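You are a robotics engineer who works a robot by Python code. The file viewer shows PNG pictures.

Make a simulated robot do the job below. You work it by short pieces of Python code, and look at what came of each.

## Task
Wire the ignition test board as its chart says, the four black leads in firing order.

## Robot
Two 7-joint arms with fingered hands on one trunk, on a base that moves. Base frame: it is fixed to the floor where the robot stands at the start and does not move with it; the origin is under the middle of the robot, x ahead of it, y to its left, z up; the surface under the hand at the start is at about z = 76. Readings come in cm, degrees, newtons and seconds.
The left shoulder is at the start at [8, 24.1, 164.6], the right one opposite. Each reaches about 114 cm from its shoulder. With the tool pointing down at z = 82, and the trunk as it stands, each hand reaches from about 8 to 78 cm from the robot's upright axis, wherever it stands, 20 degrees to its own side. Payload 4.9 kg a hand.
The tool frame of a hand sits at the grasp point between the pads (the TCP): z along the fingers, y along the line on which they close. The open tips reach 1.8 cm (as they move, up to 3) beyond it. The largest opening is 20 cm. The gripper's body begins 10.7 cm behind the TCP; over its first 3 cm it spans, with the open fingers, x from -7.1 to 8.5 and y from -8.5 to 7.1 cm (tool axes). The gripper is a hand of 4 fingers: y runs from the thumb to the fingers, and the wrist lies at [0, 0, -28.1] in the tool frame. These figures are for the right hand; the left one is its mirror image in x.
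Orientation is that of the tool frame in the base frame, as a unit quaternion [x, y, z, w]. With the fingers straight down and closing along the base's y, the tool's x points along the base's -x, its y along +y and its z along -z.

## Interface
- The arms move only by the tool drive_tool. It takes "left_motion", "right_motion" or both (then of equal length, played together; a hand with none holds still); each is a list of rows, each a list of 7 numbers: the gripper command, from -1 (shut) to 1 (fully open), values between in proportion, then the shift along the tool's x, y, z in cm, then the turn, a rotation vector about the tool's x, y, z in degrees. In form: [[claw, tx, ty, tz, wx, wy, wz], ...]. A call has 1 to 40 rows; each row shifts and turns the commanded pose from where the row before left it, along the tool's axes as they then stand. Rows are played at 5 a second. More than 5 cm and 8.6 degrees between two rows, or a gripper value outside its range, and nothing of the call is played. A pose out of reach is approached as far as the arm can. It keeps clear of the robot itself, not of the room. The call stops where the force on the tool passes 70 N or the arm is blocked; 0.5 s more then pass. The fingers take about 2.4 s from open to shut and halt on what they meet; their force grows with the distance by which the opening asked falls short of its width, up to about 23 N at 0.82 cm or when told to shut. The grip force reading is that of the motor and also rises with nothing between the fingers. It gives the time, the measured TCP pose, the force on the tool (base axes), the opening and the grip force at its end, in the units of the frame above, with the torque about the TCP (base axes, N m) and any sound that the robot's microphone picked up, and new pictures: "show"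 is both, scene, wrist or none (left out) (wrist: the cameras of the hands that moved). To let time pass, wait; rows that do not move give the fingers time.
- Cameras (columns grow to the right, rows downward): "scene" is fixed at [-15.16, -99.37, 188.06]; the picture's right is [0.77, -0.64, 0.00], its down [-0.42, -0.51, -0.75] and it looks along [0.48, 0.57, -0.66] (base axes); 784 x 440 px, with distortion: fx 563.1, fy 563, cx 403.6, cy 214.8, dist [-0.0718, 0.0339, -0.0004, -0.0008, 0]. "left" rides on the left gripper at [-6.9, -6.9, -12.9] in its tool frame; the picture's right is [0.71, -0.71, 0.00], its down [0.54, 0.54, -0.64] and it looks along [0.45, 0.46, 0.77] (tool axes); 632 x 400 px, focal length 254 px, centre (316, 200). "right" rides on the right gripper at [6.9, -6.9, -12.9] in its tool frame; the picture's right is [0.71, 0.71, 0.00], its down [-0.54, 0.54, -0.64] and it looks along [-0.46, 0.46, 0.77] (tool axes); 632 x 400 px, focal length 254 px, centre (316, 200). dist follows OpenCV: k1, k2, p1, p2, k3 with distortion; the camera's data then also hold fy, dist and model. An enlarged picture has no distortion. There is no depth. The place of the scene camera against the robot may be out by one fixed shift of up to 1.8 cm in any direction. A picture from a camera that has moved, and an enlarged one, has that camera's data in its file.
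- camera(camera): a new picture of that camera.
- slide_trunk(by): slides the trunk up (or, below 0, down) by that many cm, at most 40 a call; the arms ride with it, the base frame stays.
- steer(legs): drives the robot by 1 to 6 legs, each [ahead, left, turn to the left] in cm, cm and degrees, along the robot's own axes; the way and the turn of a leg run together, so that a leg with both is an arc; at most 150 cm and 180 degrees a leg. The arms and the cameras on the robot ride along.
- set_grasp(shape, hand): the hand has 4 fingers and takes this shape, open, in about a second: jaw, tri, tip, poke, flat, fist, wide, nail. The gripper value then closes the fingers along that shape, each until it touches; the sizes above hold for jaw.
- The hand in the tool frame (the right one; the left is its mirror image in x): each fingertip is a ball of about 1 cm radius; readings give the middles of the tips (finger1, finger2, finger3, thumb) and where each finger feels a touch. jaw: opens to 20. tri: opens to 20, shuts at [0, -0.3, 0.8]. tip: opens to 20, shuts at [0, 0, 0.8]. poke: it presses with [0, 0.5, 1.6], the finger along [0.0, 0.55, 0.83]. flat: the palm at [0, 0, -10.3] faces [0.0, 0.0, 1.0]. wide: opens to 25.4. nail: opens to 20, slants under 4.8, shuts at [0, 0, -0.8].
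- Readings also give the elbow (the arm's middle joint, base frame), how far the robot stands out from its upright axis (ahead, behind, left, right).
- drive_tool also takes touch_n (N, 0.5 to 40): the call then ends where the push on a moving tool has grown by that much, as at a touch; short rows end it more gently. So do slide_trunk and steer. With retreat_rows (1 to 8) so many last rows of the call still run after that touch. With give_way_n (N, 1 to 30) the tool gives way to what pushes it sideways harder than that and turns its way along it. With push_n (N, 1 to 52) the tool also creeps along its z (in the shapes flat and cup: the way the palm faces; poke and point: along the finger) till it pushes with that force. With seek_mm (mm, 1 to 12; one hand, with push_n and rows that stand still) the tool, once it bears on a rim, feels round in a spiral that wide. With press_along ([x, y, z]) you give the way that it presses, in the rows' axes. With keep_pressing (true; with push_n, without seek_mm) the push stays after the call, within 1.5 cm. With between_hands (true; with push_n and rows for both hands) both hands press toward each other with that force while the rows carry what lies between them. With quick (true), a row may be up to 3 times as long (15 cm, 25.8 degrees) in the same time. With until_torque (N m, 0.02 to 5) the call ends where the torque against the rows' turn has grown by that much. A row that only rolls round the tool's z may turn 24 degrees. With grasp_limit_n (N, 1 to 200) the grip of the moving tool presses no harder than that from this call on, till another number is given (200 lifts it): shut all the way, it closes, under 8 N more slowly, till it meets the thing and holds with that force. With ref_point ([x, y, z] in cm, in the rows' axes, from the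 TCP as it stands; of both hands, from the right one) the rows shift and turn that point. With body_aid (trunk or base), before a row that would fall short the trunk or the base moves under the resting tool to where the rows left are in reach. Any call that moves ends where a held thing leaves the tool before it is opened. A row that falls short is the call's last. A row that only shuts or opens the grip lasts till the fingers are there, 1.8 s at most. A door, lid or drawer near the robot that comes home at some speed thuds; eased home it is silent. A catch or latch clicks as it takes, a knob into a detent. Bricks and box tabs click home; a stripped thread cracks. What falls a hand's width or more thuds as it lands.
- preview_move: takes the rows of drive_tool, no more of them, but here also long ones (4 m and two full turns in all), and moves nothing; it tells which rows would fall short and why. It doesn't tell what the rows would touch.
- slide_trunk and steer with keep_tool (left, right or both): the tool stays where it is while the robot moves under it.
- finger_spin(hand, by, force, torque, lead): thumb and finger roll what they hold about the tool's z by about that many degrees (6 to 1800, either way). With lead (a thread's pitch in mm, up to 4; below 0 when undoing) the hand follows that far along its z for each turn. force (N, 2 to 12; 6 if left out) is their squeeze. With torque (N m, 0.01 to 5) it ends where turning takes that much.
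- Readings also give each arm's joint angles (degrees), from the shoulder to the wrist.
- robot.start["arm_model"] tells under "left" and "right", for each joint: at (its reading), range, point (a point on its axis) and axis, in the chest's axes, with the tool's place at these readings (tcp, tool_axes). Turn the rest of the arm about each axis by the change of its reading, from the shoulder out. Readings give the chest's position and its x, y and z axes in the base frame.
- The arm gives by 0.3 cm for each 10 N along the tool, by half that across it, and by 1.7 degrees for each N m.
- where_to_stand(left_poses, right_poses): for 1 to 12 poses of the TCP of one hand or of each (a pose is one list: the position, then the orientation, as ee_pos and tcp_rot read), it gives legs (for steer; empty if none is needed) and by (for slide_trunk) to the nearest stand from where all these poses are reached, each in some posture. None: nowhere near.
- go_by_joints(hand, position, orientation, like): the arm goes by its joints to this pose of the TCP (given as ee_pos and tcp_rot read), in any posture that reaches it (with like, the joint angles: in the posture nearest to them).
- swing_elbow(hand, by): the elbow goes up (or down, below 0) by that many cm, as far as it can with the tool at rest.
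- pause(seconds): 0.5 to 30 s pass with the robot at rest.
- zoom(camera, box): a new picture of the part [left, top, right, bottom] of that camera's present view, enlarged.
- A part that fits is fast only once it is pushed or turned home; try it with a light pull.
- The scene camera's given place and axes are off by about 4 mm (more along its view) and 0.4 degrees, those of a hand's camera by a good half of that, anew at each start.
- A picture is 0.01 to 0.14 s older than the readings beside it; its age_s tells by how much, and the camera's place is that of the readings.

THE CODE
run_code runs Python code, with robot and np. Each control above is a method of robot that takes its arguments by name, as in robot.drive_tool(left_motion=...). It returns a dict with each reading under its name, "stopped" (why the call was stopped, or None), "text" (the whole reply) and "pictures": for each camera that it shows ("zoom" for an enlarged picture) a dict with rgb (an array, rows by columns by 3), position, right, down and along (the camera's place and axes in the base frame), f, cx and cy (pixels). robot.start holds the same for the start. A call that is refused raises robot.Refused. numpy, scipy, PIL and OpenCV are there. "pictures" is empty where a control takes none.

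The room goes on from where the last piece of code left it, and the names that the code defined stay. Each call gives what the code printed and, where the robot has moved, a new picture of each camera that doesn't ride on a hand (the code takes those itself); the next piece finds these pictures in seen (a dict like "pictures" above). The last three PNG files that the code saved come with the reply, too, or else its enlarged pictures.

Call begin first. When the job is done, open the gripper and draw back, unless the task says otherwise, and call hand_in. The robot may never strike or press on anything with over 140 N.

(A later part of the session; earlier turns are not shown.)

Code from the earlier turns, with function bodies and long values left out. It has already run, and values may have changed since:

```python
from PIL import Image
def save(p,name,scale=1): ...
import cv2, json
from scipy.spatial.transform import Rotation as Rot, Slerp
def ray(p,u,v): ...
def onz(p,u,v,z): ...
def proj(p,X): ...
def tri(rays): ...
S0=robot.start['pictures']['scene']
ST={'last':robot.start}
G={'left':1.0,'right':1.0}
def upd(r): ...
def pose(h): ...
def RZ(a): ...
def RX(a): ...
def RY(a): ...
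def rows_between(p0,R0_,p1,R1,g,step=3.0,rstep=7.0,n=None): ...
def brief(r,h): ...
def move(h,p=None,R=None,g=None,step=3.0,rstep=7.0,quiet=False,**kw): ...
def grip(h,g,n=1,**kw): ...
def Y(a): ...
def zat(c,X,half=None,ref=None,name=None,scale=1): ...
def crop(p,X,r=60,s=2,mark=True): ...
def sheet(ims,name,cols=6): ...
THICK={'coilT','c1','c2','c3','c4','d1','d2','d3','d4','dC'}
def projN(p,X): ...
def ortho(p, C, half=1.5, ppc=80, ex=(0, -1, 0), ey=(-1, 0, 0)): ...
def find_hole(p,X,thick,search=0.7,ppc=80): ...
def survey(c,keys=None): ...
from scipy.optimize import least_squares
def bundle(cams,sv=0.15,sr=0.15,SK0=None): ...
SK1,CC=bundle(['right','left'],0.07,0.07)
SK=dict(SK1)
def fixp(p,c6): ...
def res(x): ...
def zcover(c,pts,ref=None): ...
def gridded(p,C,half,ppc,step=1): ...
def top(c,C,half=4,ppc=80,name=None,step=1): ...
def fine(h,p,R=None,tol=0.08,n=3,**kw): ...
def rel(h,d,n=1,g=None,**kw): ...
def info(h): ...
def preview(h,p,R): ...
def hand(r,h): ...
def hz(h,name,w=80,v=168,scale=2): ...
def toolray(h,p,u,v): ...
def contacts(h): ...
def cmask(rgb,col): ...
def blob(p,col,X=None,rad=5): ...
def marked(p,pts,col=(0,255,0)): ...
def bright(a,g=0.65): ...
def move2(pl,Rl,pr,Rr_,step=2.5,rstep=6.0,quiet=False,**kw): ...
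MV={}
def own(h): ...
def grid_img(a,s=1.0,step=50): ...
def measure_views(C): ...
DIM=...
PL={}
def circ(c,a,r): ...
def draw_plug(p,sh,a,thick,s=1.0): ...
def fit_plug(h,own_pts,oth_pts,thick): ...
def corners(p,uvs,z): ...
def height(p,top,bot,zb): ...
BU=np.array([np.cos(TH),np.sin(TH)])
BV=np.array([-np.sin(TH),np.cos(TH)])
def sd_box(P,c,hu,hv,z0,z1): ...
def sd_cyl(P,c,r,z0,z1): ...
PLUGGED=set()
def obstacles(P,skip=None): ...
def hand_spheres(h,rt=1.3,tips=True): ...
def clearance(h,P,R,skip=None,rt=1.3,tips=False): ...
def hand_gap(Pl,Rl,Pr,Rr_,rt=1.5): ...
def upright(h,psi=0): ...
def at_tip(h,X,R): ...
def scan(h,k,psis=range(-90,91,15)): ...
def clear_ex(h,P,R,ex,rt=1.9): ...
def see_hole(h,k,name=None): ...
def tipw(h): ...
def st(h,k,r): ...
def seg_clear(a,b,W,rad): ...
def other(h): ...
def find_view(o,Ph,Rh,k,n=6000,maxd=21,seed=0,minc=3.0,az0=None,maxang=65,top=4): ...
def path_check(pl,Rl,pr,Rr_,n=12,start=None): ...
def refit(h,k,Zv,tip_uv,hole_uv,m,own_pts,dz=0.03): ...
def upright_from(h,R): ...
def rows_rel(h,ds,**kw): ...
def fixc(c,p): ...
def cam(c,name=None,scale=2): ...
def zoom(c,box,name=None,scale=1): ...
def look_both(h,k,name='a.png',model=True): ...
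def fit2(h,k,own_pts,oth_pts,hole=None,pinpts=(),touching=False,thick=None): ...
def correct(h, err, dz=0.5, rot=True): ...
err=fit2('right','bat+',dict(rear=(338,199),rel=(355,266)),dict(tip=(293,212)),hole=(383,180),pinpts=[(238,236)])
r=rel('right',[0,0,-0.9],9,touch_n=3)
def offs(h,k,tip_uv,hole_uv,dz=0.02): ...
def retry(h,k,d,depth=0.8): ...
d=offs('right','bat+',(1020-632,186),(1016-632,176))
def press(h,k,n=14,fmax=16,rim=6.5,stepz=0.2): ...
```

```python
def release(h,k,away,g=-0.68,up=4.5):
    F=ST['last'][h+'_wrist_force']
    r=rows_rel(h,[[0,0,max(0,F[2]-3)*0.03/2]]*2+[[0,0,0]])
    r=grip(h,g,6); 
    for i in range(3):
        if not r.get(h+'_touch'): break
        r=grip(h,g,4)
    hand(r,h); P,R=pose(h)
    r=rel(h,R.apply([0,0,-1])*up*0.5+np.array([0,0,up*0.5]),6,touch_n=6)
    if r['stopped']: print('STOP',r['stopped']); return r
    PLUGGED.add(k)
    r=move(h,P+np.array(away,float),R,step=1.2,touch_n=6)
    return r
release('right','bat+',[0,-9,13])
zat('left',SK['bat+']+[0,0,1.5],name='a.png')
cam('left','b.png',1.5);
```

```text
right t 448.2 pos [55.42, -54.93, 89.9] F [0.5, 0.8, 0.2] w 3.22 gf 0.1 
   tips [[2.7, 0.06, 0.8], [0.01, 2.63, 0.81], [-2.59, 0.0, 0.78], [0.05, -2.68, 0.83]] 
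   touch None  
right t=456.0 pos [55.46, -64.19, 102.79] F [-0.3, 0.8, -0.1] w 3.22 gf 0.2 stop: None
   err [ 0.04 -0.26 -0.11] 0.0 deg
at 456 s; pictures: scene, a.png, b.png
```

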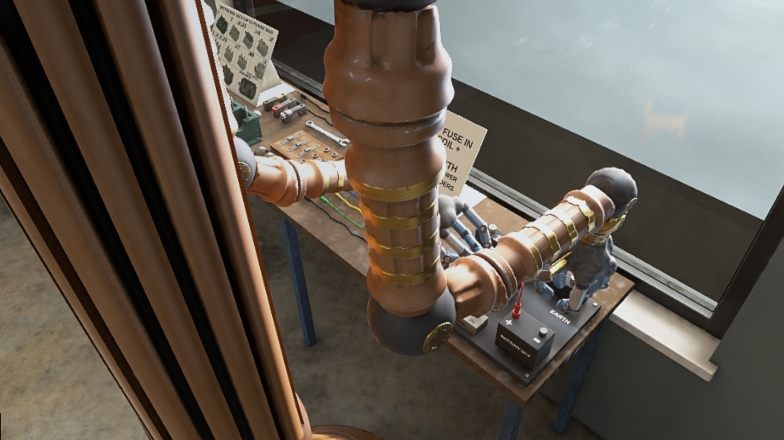

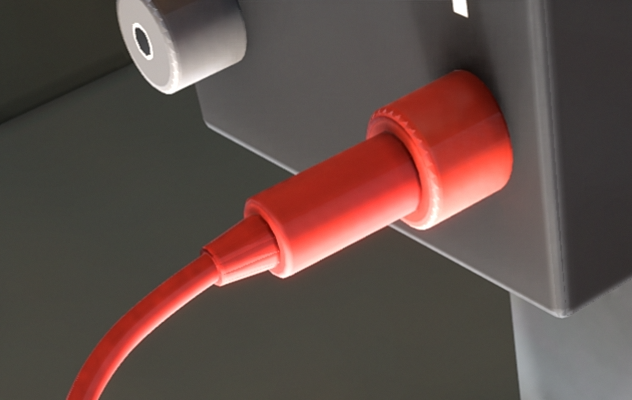

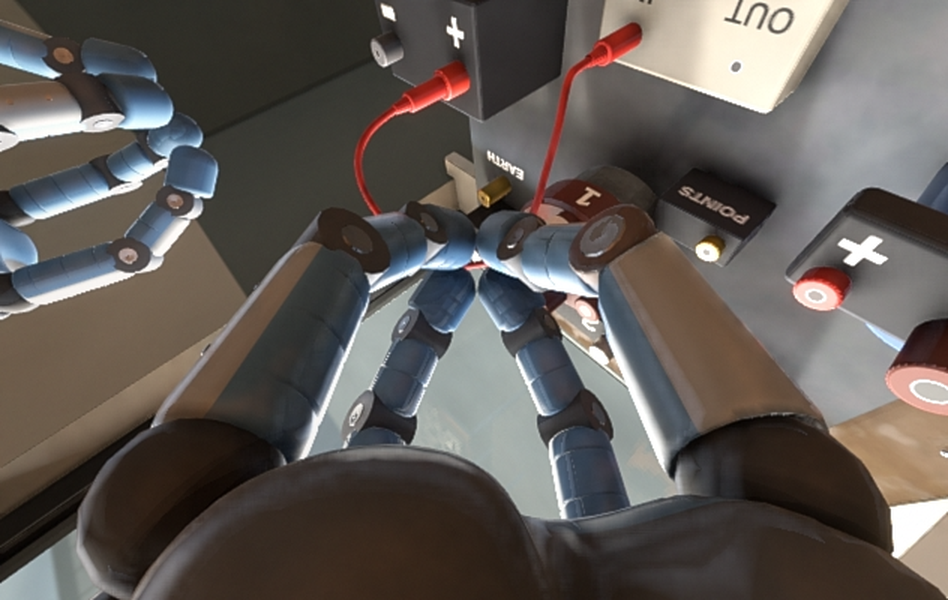

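```python
move2([46,-28,104],RX(-15)*Y(-135),[48,-64,106],RX(15)*Y(-45))
r=upd(robot.steer(legs=[[0,32,0]])); print(r['robot x, y, heading'],r['stopped'])
move2([46,-6,108],Y(-135),[42,-36,112],RX(25)*Y(-45))
r=upd(robot.slide_trunk(by=-10)); info('left');info('right')
grip('left',0.5,1)
L=cam('left','b.png',1.5)
Image.fromarray(gridded(L,np.array([57,1,76.5]),(30,17),20,2)).save('a.png')
```

```text
t 458.1 L [46.0, -27.97, 103.83] R [47.95, -64.04, 106.04] err 0.17 0.08 cm 0.1 0.3 deg 
[3.23, -10.25, -0.3] None
t 462.1 L [45.91, -6.07, 108.0] R [42.07, -35.68, 112.07] err 0.11 0.33 cm 0.3 0.4 deg 
left [45.94, -5.96, 98.07] [28.3, -12.3, -48.6, 107.9, -9.4, -99.4, -26.6] elbow [6.84, 7.6, 123.41]
right [41.9, -35.79, 102.15] [12.1, -15.8, 8.3, 117.0, 26.8, -108.3, -58.2] elbow [3.12, -33.25, 123.59]
at 466 s; pictures: scene, b.png, a.png
```

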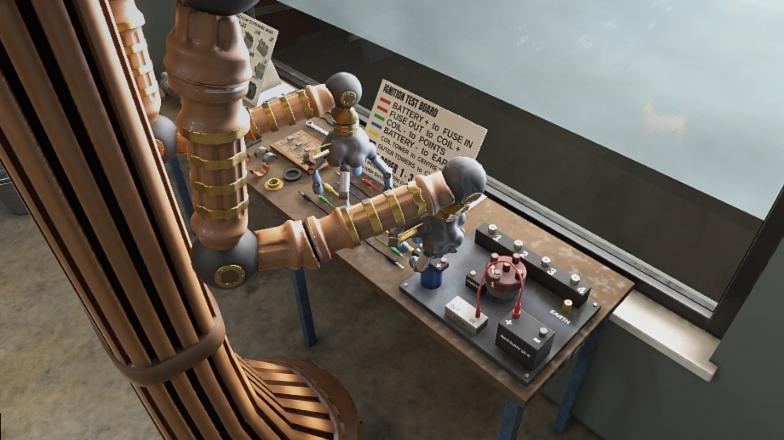

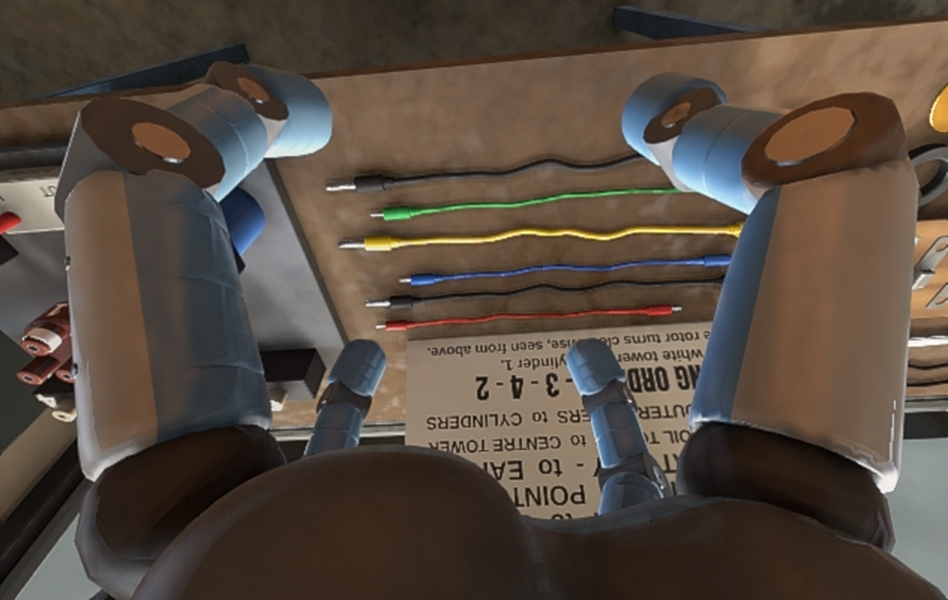

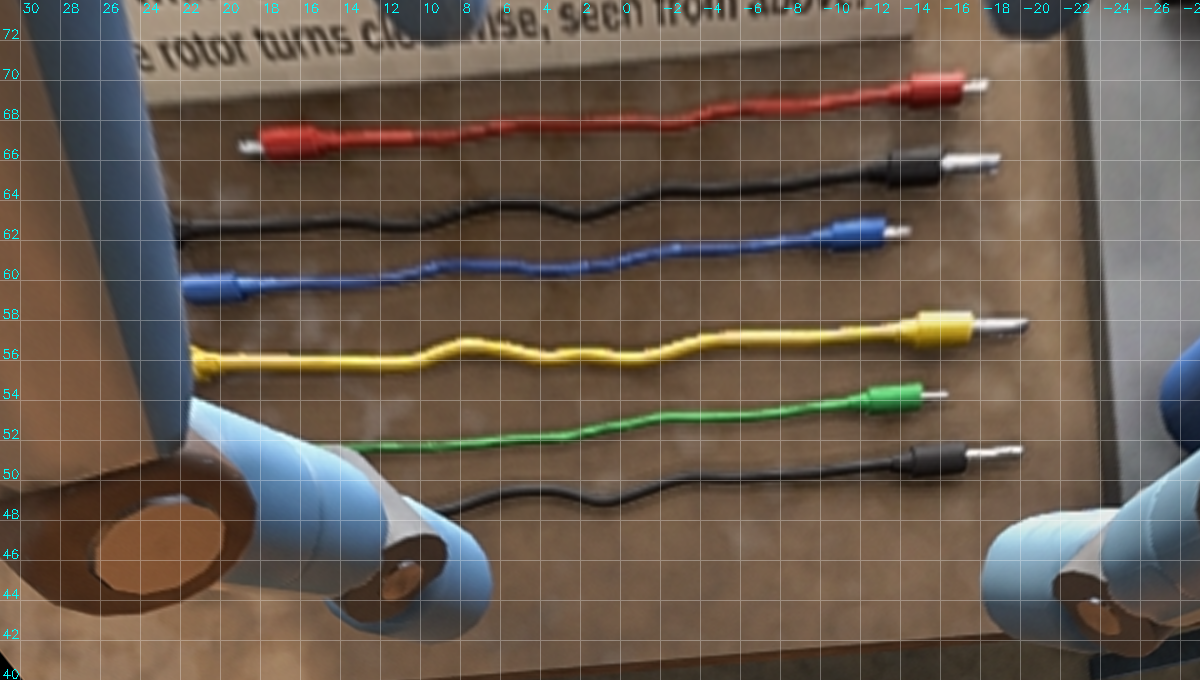

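```python
S=cam('scene')
# chart lean from its right edge
B0=onz(S0f:=fixp(S0,CC['scene']),447,226,76); o,d=ray(S0f,488,129); nv=np.r_[BV,0]; T0=o+d*((B0-o)@nv)/(d@nv)
print('chart base',B0,'top',T0,'lean',np.degrees(np.arctan2((T0-B0)[:2]@BU,T0[2]-76)))
move('left',[48,12,96],Y(-175.5),quiet=True)
upd(robot.set_grasp(shape='tip',hand='left')); grip('left',-0.8,4,grasp_limit_n=200)
Rk=Rot.from_rotvec(np.radians(17)*np.r_[BV,0])*Y(-175.5)
ft=np.array(ST['last']['left_fingertips']); print(ft)
RK=ft[np.argmax(ft[:,0])]
def rake_to(X,**kw): return move('left',np.array(X,float)-Rk.apply(RK),Rk,**kw)
rake_to([67.5,16.8,84]); rake_to([68.6,16.8,79.5],step=1,touch_n=4); info('left')
cam('left','a.png',1.5); top('left',[67,17,76.6],(6,4),70,'b.png');
```

```text
chart base [ 72.3  -14.84  76.  ] top [ 87.45 -13.63 102.51] lean 29.82207254127421
[[-14.57   0.03  -1.3 ]
 [  0.03   2.     0.84]
 [ 14.4   -0.05  -1.1 ]
 [ -0.01  -1.96   0.84]]
left t=474.7 pos [53.39, 15.73, 87.17] F [-0.3, -1.0, -0.9] w 1.93 gf 0.1 stop: None
   err [-0.06  0.09  0.01] 0.2 deg
left t=477.0 pos [54.45, 15.83, 82.56] F [-0.7, -0.5, 0.5] w 1.93 gf 0.0 stop: None
   err [-0.1   0.19 -0.1 ] 0.3 deg
left [54.45, 15.83, 82.56] [22.8, 11.7, -25.9, 64.2, 7.0, -91.6, -84.1] elbow [23.6, 17.03, 124.53]
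at 477 s; pictures: scene, a.png, b.png
```

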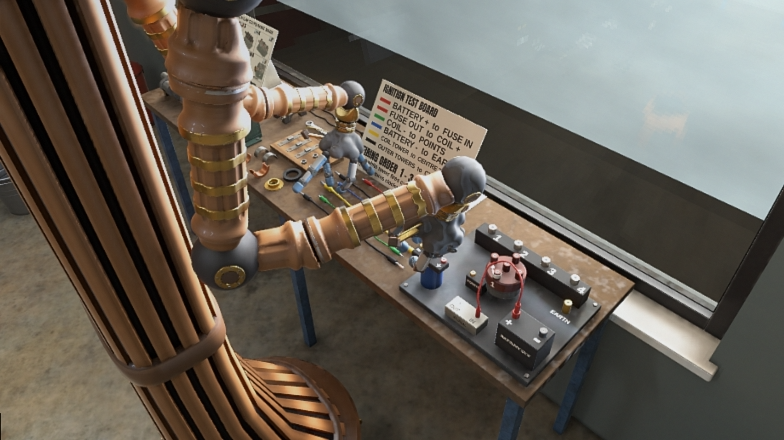

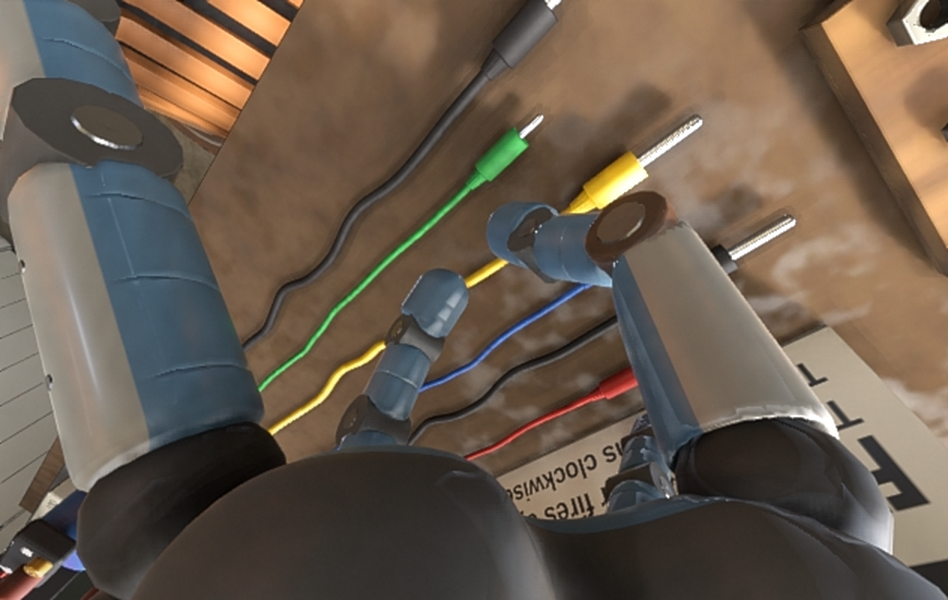

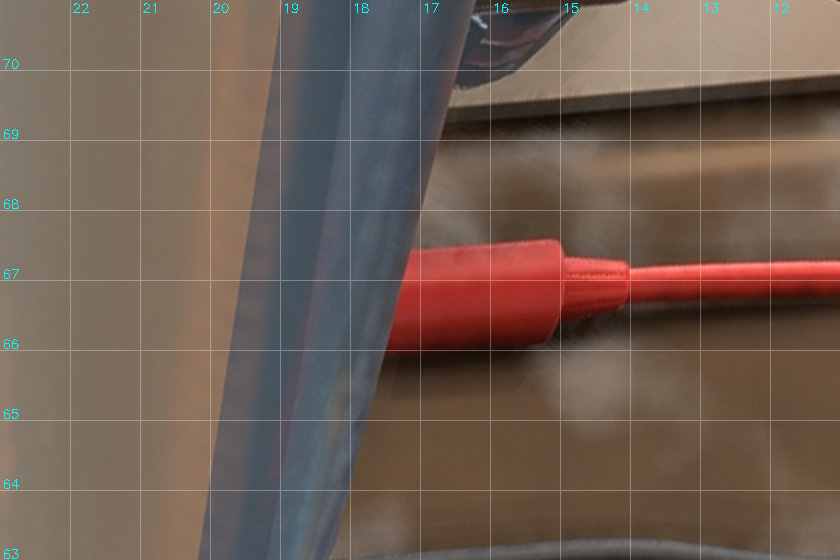

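```python
src=open(__file__).read() if False else None
_obs=obstacles
def obstacles(P,skip=None):
    o=_obs(P,skip)
    d=P[:,:2]-np.array([72.3,-14.8]); u=d@BU; v=d@BV; zz=P[:,2]-76; tl=np.radians(29.8)
    q=np.c_[np.abs(u*np.cos(tl)-zz*np.sin(tl)-0.2)-0.3,np.abs(v-20.8)-20.8,np.abs(u*np.sin(tl)+zz*np.cos(tl)-15.3)-15.3]
    o['chart']=np.linalg.norm(np.maximum(q,0),axis=1)+np.minimum(q.max(1),0)
    return o
r=rake_to([68.7,16.2,77.25],step=0.3,touch_n=2); hand(r,'left')
r=rel('left',[-1.4,0,0],5,touch_n=4); hand(r,'left')
rel('left',[0,0,6],4)
move('left',[52,14,92],Y(-130),quiet=True)
upd(robot.set_grasp(shape='jaw',hand='left')); grip('left',-0.6,3)
move('left',[62,16.3,84],Y(-130.5))
top('left',[65.5,16,76.6],(5,4),80,'a.png');
```

```text
left t=479.0 pos [54.58, 14.97, 80.37] F [-0.4, 0.6, -0.3] w 1.93 gf 0.1 stop: None
   err [-0.07 -0.07 -0.04] 0.3 deg
left t 479.0 pos [54.58, 14.97, 80.37] F [-0.4, 0.6, -0.3] w 1.93 gf 0.1 
   tips [[-14.57, 0.03, -1.3], [0.03, 2.0, 0.84], [14.34, -0.04, -1.14], [-0.01, -1.96, 0.84]] 
   touch None  
left t 480.5 pos [53.32, 15.0, 80.46] F [0.9, -0.3, 0.0] w 1.93 gf 0.1 
   tips [[-14.57, 0.03, -1.3], [0.03, 2.0, 0.84], [14.69, 0.03, -1.44], [-0.01, -1.96, 0.84]] 
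   touch None  
left t=489.3 pos [61.66, 16.39, 83.98] F [0.1, 0.5, 0.3] w 4.08 gf 0.0 stop: None
   err [-0.34  0.09 -0.02] 0.2 deg
at 489 s; pictures: scene, a.png
```

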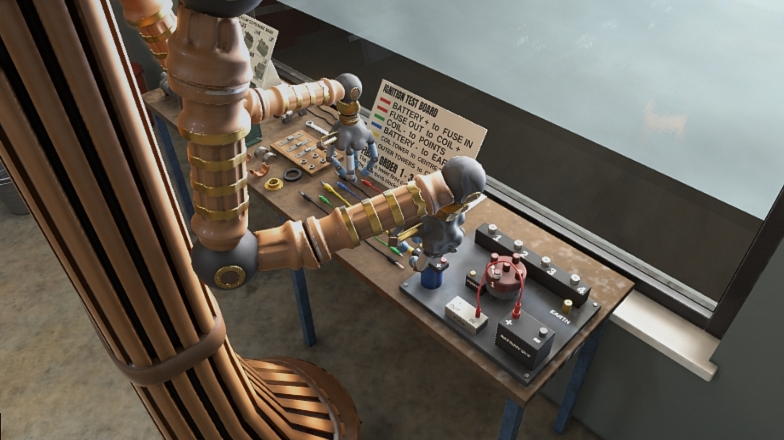

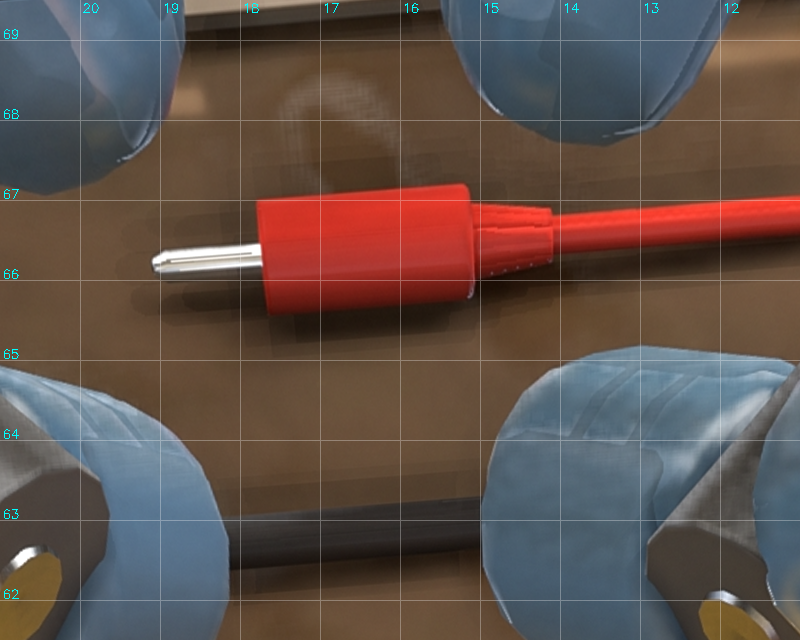

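```python
ZT=75.92
def diag_grab(h,xy,ang,thick=False,lim=4):
    # ang: direction of plug axis measured from +y (deg, ccw)
    R=Y((-135 if h=='left' else -45)+ang); g=-0.72 if thick else -0.76
    grip(h,g,1,grasp_limit_n=200)
    move(h,[xy[0],xy[1],ZT+4.2],R,quiet=True,step=2); fine(h,[xy[0],xy[1],ZT+2.6],R,tol=0.12,n=1,touch_n=4)
    r=rel(h,[0,0,-1.2],8,touch_n=2.5)
    r=grip(h,-1,5,grasp_limit_n=lim); hand(r,h); return r
print(clearance('left',np.array([66.4,16.4,78]),Y(-130.5),None,2.2,False))
r=diag_grab('left',(66.4,16.4),4.5)
r=rel('left',[-0.5,0,2.6],3); hand(r,'left')
a=hz('left',None); save(a,'a.png')
```

```text
(0.8998736326284698, 'chart')
left t=493.4 pos [66.39, 16.56, 78.61] F [0.0, -0.8, 0.6] w 2.42 gf 0.1 stop: None
left t 496.7 pos [66.29, 16.48, 78.02] F [1.4, 0.4, 1.0] w 1.8 gf 2.7 
   tips [[-1.55, 0.01, 0.74], [0.11, 1.71, 0.7], [1.77, 0.09, 0.83], [0.01, -1.71, 0.64]] 
   touch [[-1.04, 0.42, 1.13], [-0.38, 1.17, 1.14], [1.2, -0.32, 1.1], [0.41, -1.1, 0.99]]  
left t 497.8 pos [65.81, 16.4, 80.54] F [0.0, -0.4, -0.2] w 1.79 gf 2.7 
   tips [[-1.55, 0.01, 0.74], [0.11, 1.71, 0.7], [1.73, 0.02, 0.73], [0.01, -1.71, 0.64]] 
   touch [[-1.09, 0.53, 1.37], [-0.54, 1.19, 1.4], [1.14, -0.24, 1.03], [0.25, -1.1, 1.09]]
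at 498 s; pictures: scene, a.png
```

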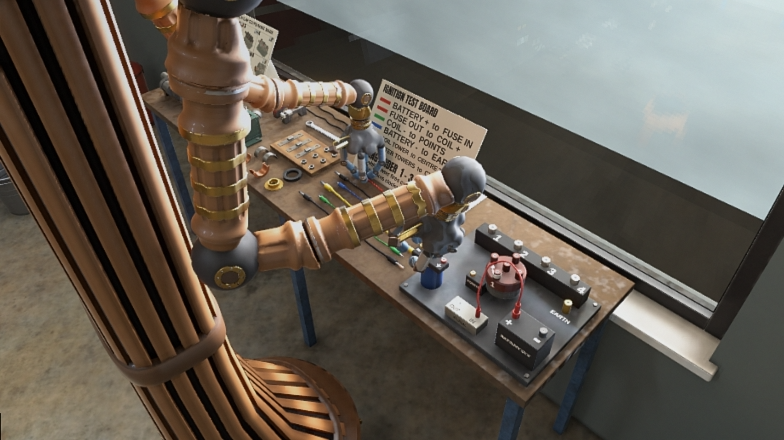

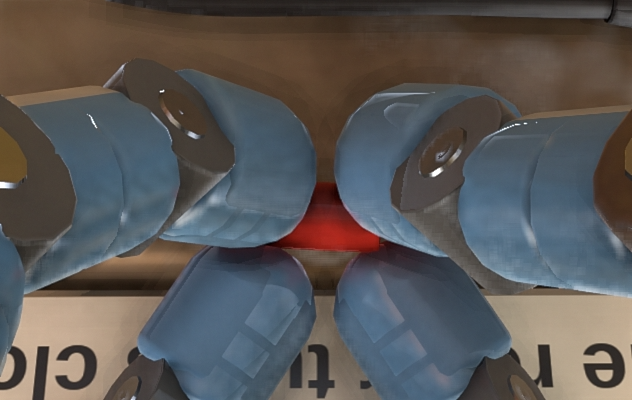

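```python
def path(h,wps,step=2.5,rstep=6,**kw):
    p,R=pose(h); rows=[]
    for P,Q in wps:
        P=np.array(P,float); Q=R if Q is None else Q
        rows+=rows_between(p,R,P,Q,G[h],step,rstep); p,R=P,Q
    for i in range(0,len(rows),40):
        r=upd(robot.drive_tool(**{h+'_motion':rows[i:i+40]},**kw))
        if r['stopped']: print('STOP',r['stopped']); break
    return r
r=path('left',[([62,14,85],Y(-128)),([53,9,86],Y(-120)),([45.6,2,82],Y(-122)),([45.4,2,78.5],Y(-124))]); hand(r,'left')
r=grip('left',-0.65,3)
move('left',[45,2,88],Y(-124),quiet=True)
upd(robot.set_grasp(shape='nail',hand='left')); G['left']=0
move('left',[45,0,90],Y(-85.5),quiet=True,grasp_limit_n=200)
L=cam('left','a.png',1.5); top('left',[46,2,76.55],(6,4),70,'b.png');
```

```text
left t 501.3 pos [45.45, 2.17, 78.39] F [-0.8, -0.2, 0.4] w 1.6 gf 4.4 
   tips [[-1.46, -0.08, 0.78], [0.13, 1.57, 0.73], [1.32, 0.02, 0.65], [-0.01, -1.42, 0.78]] 
   touch [[-1.35, 0.53, 1.72], [-0.42, 1.29, 1.72], [1.1, -0.3, 1.56], None]
at 507 s; pictures: scene, a.png, b.png
```

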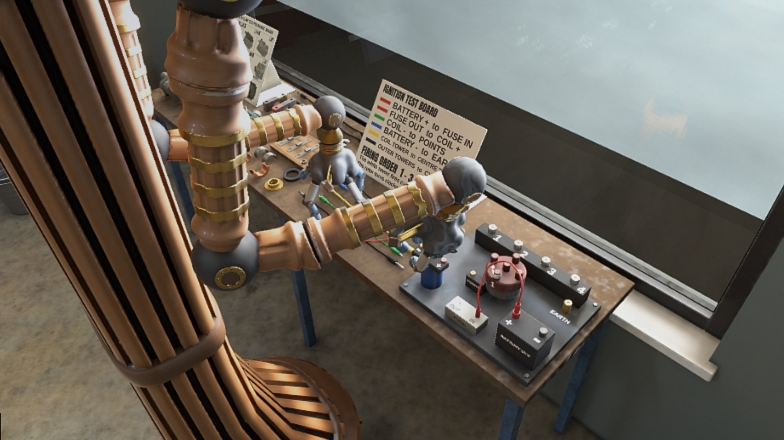

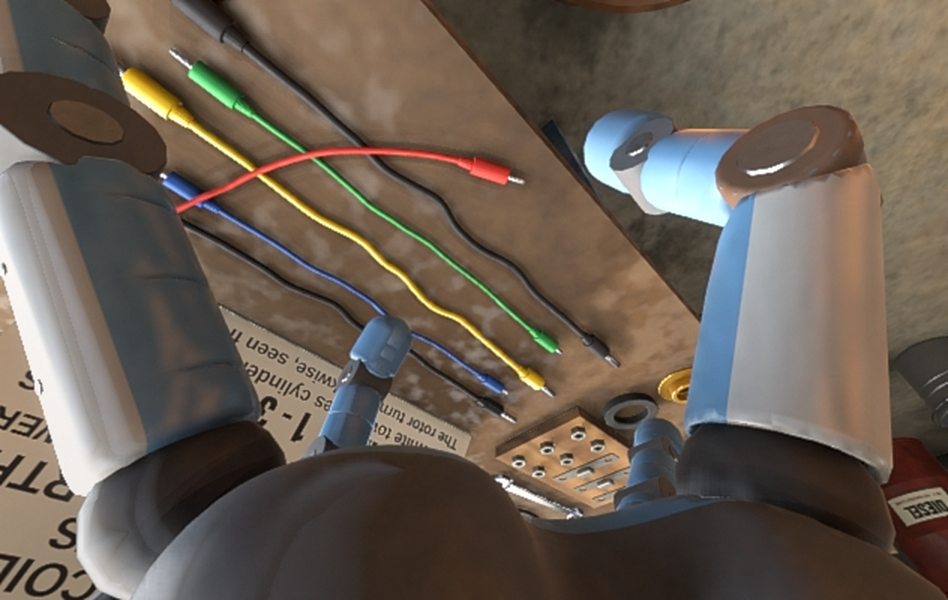

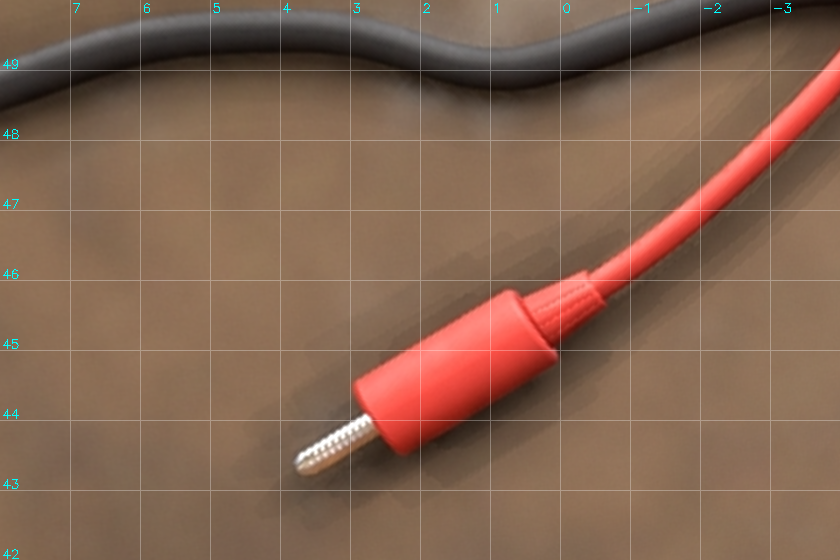

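```python
def preview(h,p,R):
    p0,R0_=pose(h)
    rows=rows_between(p0,R0_,np.array(p,float),R,G[h],4,8)[:40]
    return robot.preview_move(**{h+'_motion':rows})['text'].split('\n')[0]
upd(robot.slide_trunk(by=175-ST['last']['chest position'][2]))
RG=RZ(-15)*RX(30)*Y(-45)
move('right',[50,-32,102],RG,g=-0.4); info('right')
print(preview('left',[61,-6,115],Y(-60)),preview('right',[64,-11,86],RG),clearance('right',np.array([64,-11,85.]),RG,None,4,True))
def nail_down(h,xy,ang,tilt=0,thick=False):
    # ang: plug axis from +y (ccw); tilt>0 raises the finger on the -y side
    R=Rot.from_rotvec(np.radians(-tilt)*RZ(ang).apply([1,0,0]))*Y(-90+ang); g=-0.73 if thick else -0.77
    off=R.apply([0,0,-0.6]); off[2]=0
    grip(h,g,1,grasp_limit_n=200)
    move(h,np.r_[xy,ZT+5]-off,R,quiet=True); grip(h,g,3); fine(h,np.r_[xy,ZT+1.6]-off,R,tol=0.12,n=1,touch_n=4)
    r=rel(h,[0,0,-1.8],12,touch_n=2.5); hand(r,h); return r
nail_down('left',(44.68,1.46),30,4)
hz('left','a.png',v=190,scale=1.5);
```

```text
right t=510.2 pos [50.31, -32.2, 102.05] F [0.1, 1.2, 1.0] w 5.95 gf 0.1 stop: None
   err [ 0.31 -0.2   0.05] 0.5 deg
right [50.31, -32.2, 102.05] [13.1, -10.7, 3.7, 101.2, 30.9, -91.4, -46.2] elbow [7.07, -34.23, 130.09]
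every row is in reach every row is in reach (5.842966114599361, 'table')
left t=517.2 pos [44.49, 1.33, 77.53] F [-0.3, 1.1, 0.5] w 2.16 gf 0.0 stop: None
left t 519.8 pos [44.45, 1.32, 76.22] F [0.3, 0.2, 0.9] w 2.3 gf 0.0 
   tips [[-14.57, 0.0, -1.29], [0.03, 2.18, -0.79], [14.57, 0.0, -1.26], [0.01, -2.13, -0.8]] 
   touch [None, [0.58, 1.49, 0.27], None, None] stopped in row 11 (left hand): the force on the tool changed by as much as was asked; the commanded pose now lies on the row's line, as far along as the tool got
at 520 s; pictures: scene, a.png
```

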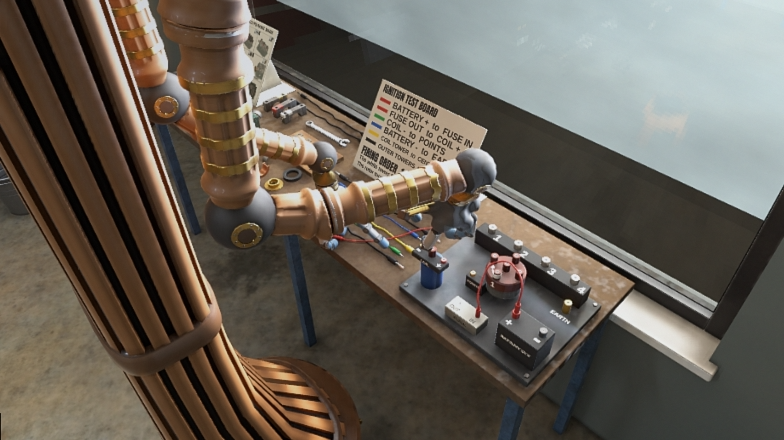

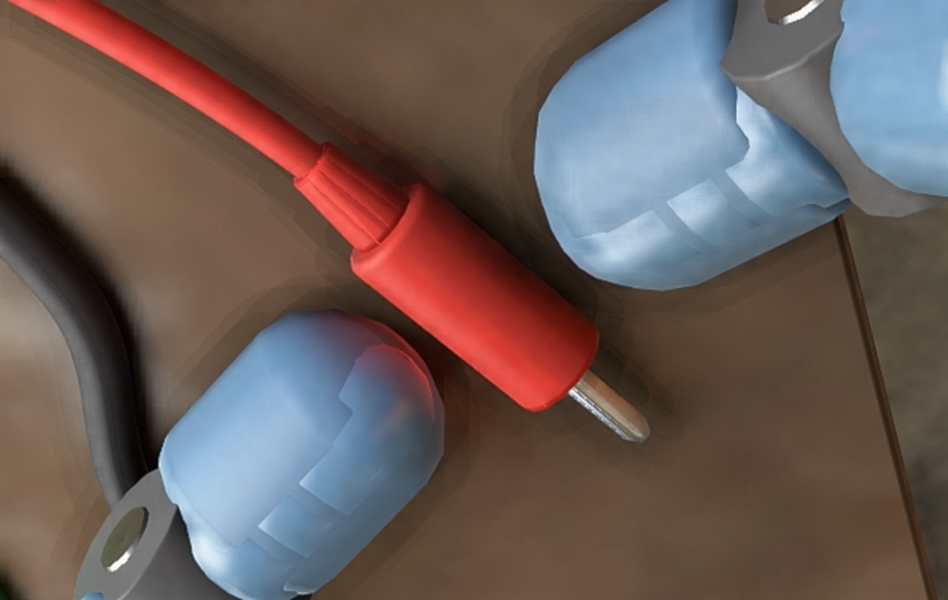

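```python
def tz(h):
    t=ST['last'].get(h+'_touch'); print(h,'t',ST['last']['time'],'touch',t,'w',ST['last'][h+'_grip_width'],'gf',ST['last'][h+'_grip_force'])
    return t is not None and t[1] is not None and t[3] is not None
def nail_shut(h,lim=5):
    grip(h,G[h],2,push_n=3); r=grip(h,-1,7,push_n=3,grasp_limit_n=lim); tz(h)
    r=rel(h,[0,0,3.2],4); return tz(h)
if nail_shut('left'):
    r=path('left',[([50,-1,85],Y(-60)),([59,-6,99],Y(-60))],step=2)
    if tz('left'): r=path('left',[([60,-6,106],Y(-60)),([60,-6,115],Y(-60))],step=1.3)
    tz('left'); info('left')
L=cam('left','a.png',1.5)
S=cam('scene'); zat('scene',[63,-10,95],ref=S,half=110,name='b.png');
```

```text
left t 522.4 touch [None, [-0.06, 0.62, -0.76], None, [0.06, -0.62, -0.63]] w 0.89 gf 5.2
left t 523.7 touch [None, [0.02, 0.59, -0.68], None, [0.06, -0.6, -0.62]] w 0.88 gf 5.0
left t 526.9 touch [None, [0.03, 0.56, -0.69], None, [0.04, -0.53, -0.59]] w 0.88 gf 5.5
left t 530.0 touch [None, [-0.04, 0.75, -0.73], None, [0.07, -0.59, -0.58]] w 0.88 gf 5.1
left [59.71, -6.18, 115.1] [19.3, 15.0, -49.4, 101.4, 12.2, -110.7, 63.6] elbow [25.73, 15.4, 132.6]
at 530 s; pictures: scene, a.png, b.png
```

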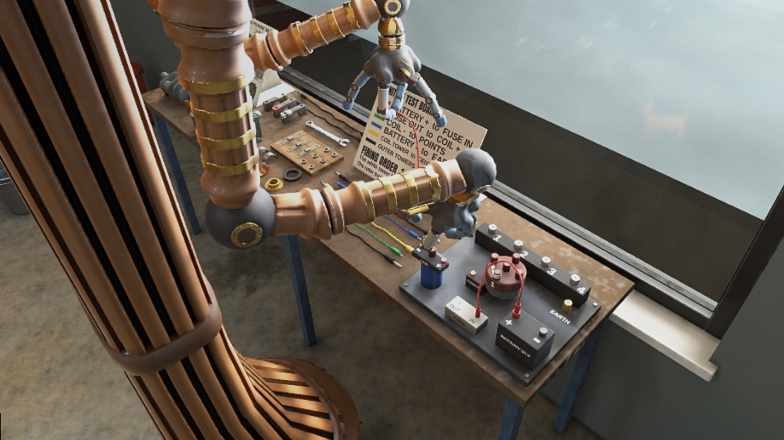

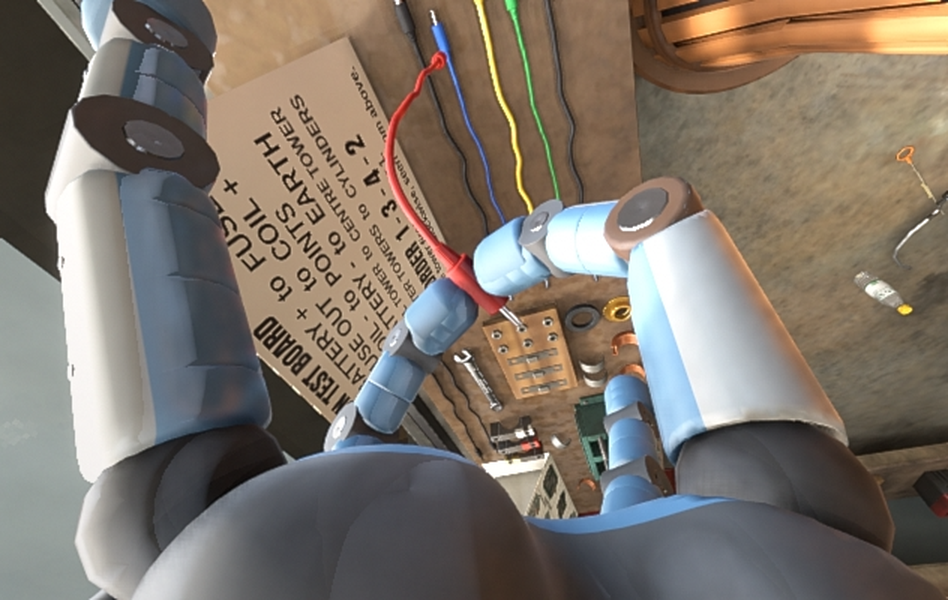

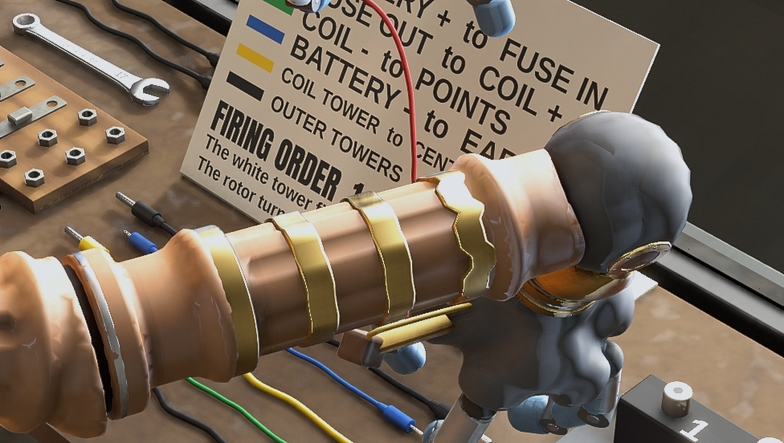

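```python
def approach(h,X,R,back=9,g=-0.4):
    lean=R.apply([0,0,-1]); lean[2]=0; lean/=np.linalg.norm(lean)
    P=np.array(X,float)-R.apply([0,0,0.7]); G[h]=g
    path(h,[(P+lean*back+[0,0,3],R),(P+lean*4.5+[0,0,0.3],R)],step=3,rstep=8)
    return path(h,[(P+lean*0.8,R)],step=1.2)
def pair(h,X,name='a.png',w=80):
    o=other(h); A=hz(h,None,w=w); B=zat(o,X); MV['pair']=(A,B)
    P,R=pose(h); c=P+R.apply([0,0,0.7]); ims=[]
    for p in (A,B):
        a=grid_img(p['rgb']); cv2.drawMarker(a,tuple(int(v) for v in proj(p,c)),(0,255,0),cv2.MARKER_CROSS,10,1); ims.append(a)
    sheet(ims,name,2); tz(o)
X=onz(L,438/1.5,60/1.5,85.6); print(X)
approach('right',X,RG); pair('right',X)
```

```text
[ 62.06 -10.87  85.6 ]
STOP stopped in row 2 (left hand): the held thing left the tool; the commanded pose is now the measured one
left t 535.5 touch None w 0.56 gf 3.6
at 536 s; pictures: scene, a.png
```

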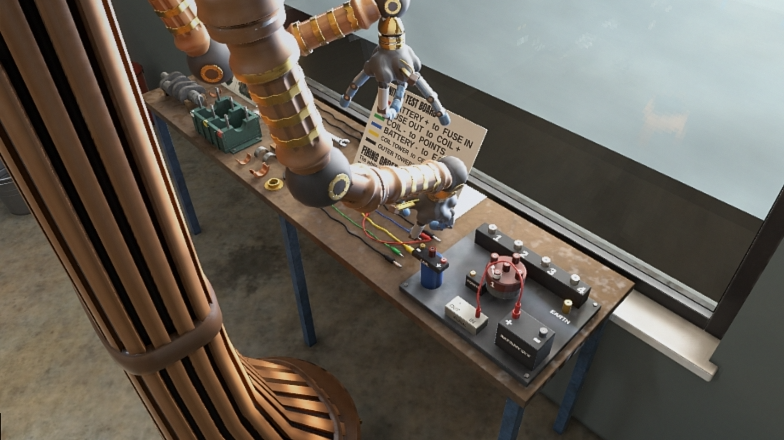

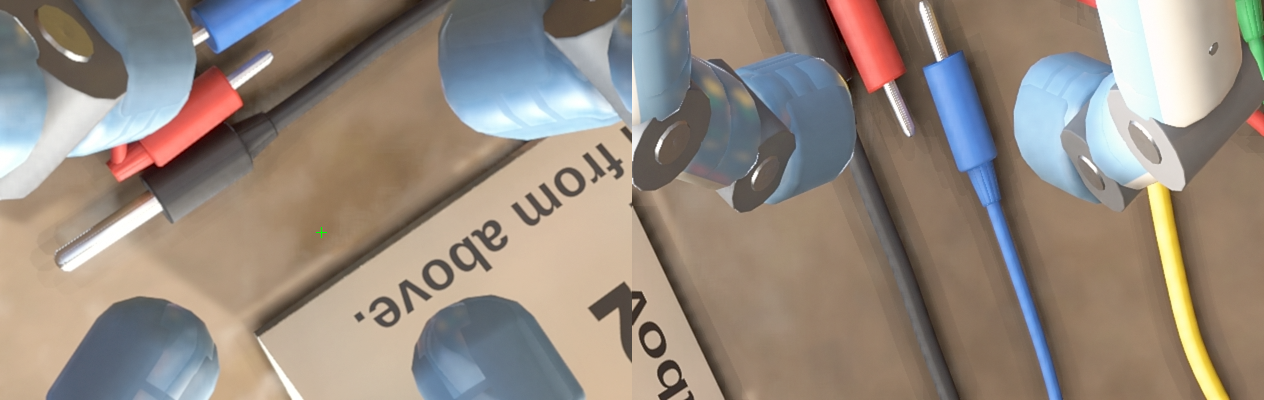

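```python
info('left');info('right'); r=ST['last']; print(r['chest position'],r['left_fingertips'],r['text'].split('chest axes')[1])
grip('left',0.3,1,grasp_limit_n=200)
move('right',[48,-30,100],RG)
move('left',[50,-5,100],Y(-90))
upd(robot.set_grasp(shape='jaw',hand='left')); G['left']=0.6
move('left',[46,-8,98],Y(-135)); grip('left',0.6,2)
L=cam('left')
Image.fromarray(gridded(L,np.array([57,-3,76.5]),(24,17),25,2)).save('a.png')
```

```text
left [59.8, -6.12, 115.12] [19.3, 15.0, -49.4, 101.5, 12.2, -110.8, 63.6] elbow [25.73, 15.4, 132.6]
right [60.97, -15.48, 86.58] [0.8, 7.4, -9.5, 59.4, 34.1, -58.3, -37.5] elbow [20.54, -33.77, 130.91]
[3.82, -10.44, 174.99] [[-13.15, -0.05, -0.22], [-0.02, 1.07, -1.01], [13.06, 0.02, -0.1], [0.0, -1.19, -0.9]] : [[1.0, -0.0022, -0.0033], [0.0022, 1.0, 0.0003], [0.0033, -0.0003, 1.0]]
heard: thud
stops so far: 1
stopped in row 2 (left hand): the held thing left the tool; the commanded pose is now the measured one
right t=539.5 pos [48.19, -29.8, 99.76] F [-0.4, 0.7, -0.4] w 5.95 gf 0.0 stop: None
   err [ 0.19  0.2  -0.24] 0.0 deg
left t=541.4 pos [50.0, -5.09, 99.85] F [0.2, 0.2, 0.8] w 12.93 gf 0.0 stop: None
   err [ 0.   -0.09 -0.15] 0.1 deg
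left t=544.2 pos [45.86, -8.2, 98.09] F [-0.7, 0.2, 0.3] w 15.63 gf 0.0 stop: None
   err [-0.14 -0.2   0.09] 0.4 deg
at 545 s; pictures: scene, a.png
```

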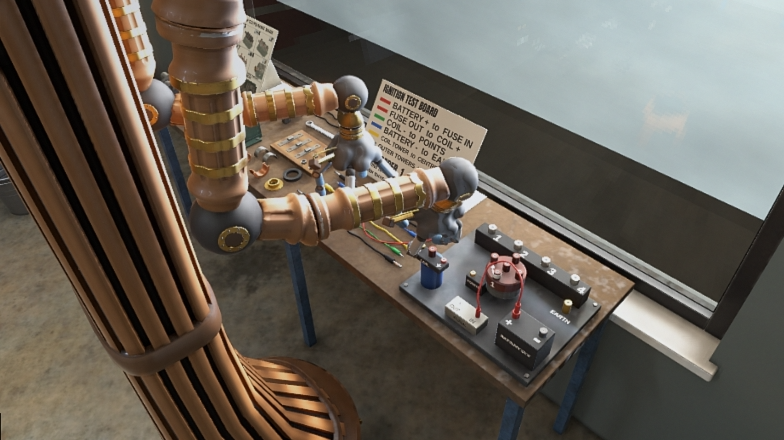

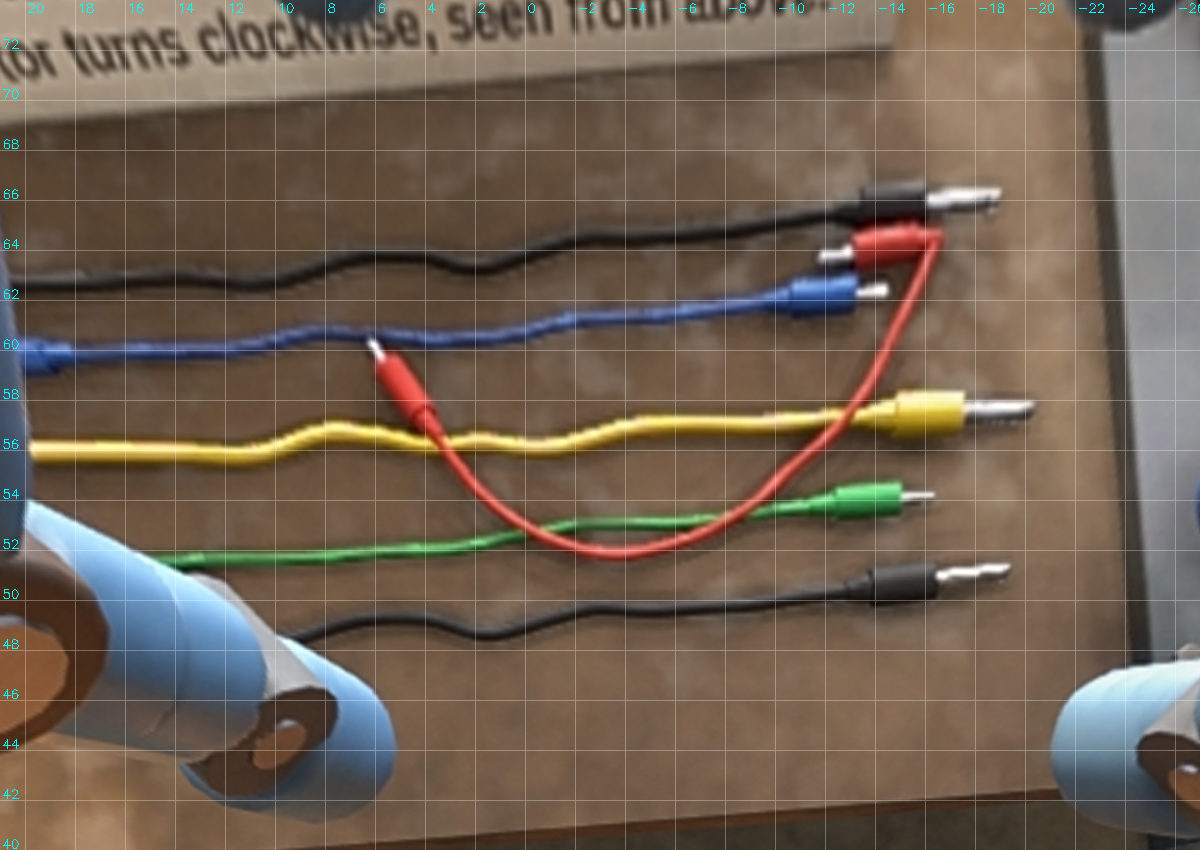

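```python
R=Y(-132)
grip('left',-0.97,3)
move('left',[58,11,82],R,quiet=True); fine('left',[58,11,79.2],R,n=1)
r=rel('left',[0,0,-1.6],8,touch_n=2.5); hand(r,'left')
rel('left',[0,0,0.08])
r=upd(robot.drive_tool(left_motion=[[g,0,0,0,0,0,0] for g in np.linspace(-0.9,-0.45,6)]+[[-0.45,0,0,0,0,0,0]])); G['left']=-0.45
r=rel('left',[0,-1.5,0],3,touch_n=5)
rel('left',[0,0,5],3); G['left']=0.3
move('left',[52,3,92],Y(-135),quiet=True)
top('left',[58,4,76.5],(10,7),50,'a.png');
```

```text
left t=554.7 pos [58.05, 11.16, 79.06] F [0.6, -1.1, 0.2] w 0.0 gf 23.0 stop: None
left t 556.5 pos [57.79, 11.1, 78.1] F [-0.1, 0.6, 0.8] w 0.0 gf 22.9 
   tips [[-0.93, -0.16, 0.89], [-0.06, 0.89, 1.0], [0.85, -0.01, 1.0], [-0.04, -0.97, 0.83]] 
   touch None stopped in row 7 (left hand): the force on the tool changed by as much as was asked; the commanded pose now lies on the row's line, as far along as the tool got
at 564 s; pictures: scene, a.png
```

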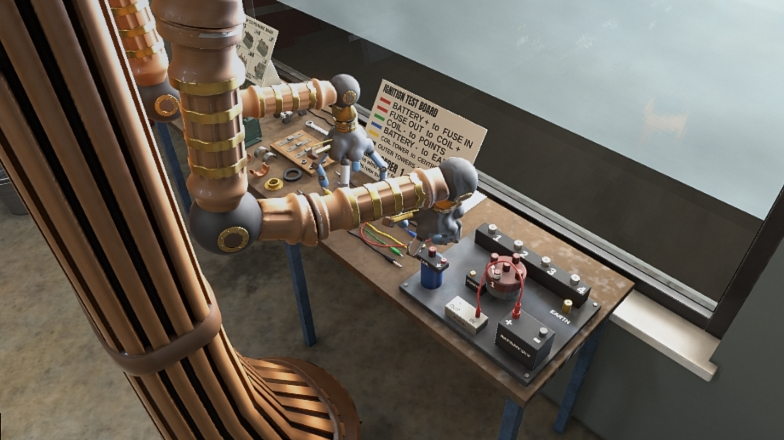

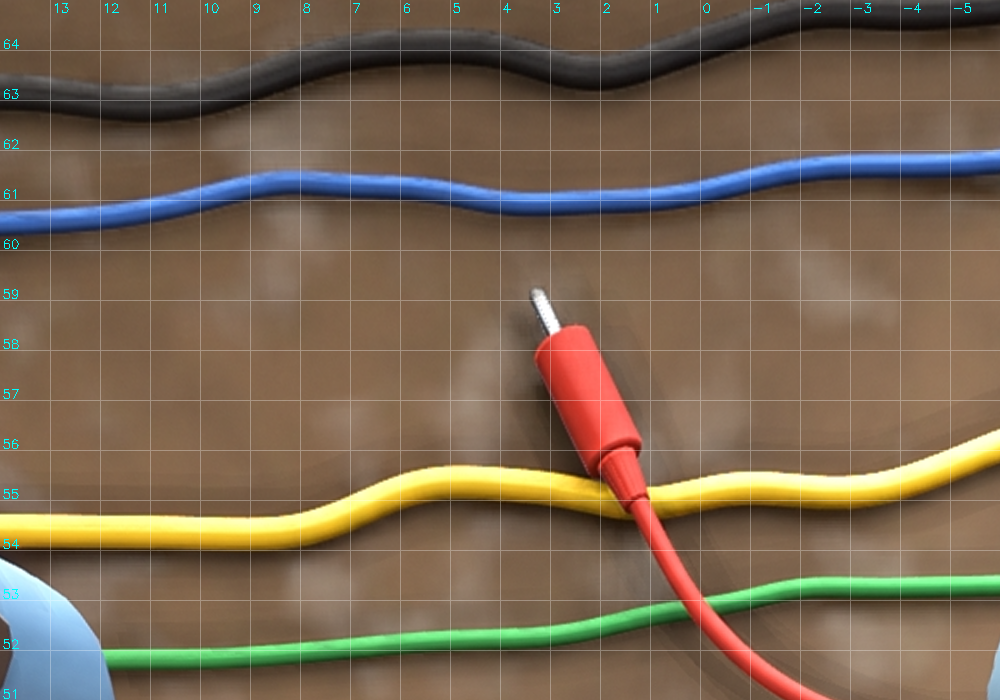

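```python
R=Y(-135-78+90)   # diagonals 12 deg off the x axis
R=Y(-123)
grip('left',-0.75,3,grasp_limit_n=200)
move('left',[58.2,2.65,81],R,quiet=True); fine('left',[58.2,2.65,78.9],R,n=1,tol=0.12)
r=rel('left',[0,0,-1.3],9,touch_n=3); hand(r,'left')
r=grip('left',-1,5,grasp_limit_n=4); hand(r,'left')
hz('left','a.png',scale=1.3);
```

```text
left t=569.5 pos [58.26, 2.55, 78.88] F [-0.7, -0.5, 0.5] w 2.5 gf 0.1 stop: None
left t 571.8 pos [58.18, 2.35, 77.94] F [-0.2, 0.1, 0.6] w 2.51 gf 0.0 
   tips [[-2.19, -0.01, 0.77], [0.01, 2.19, 0.82], [2.28, -0.03, 0.84], [-0.01, -2.31, 0.8]] 
   touch [None, None, None, [-0.09, -2.38, 2.01]] stopped in row 9 (left hand): the force on the tool changed by as much as was asked; the commanded pose now lies on the row's line, as far along as the tool got 
left t 573.3 pos [58.14, 2.3, 77.91] F [-1.0, 0.5, 1.1] w 1.51 gf 3.0 
   tips [[-1.84, 0.01, 0.68], [-0.02, 0.93, 0.75], [1.15, -0.16, 0.65], [0.01, -1.81, 0.76]] 
   touch [[-1.45, -0.58, 0.94], [-0.18, 0.16, 1.04], [0.83, 0.3, 1.44], [-0.47, -1.32, 0.98]]
at 573 s; pictures: scene, a.png
```

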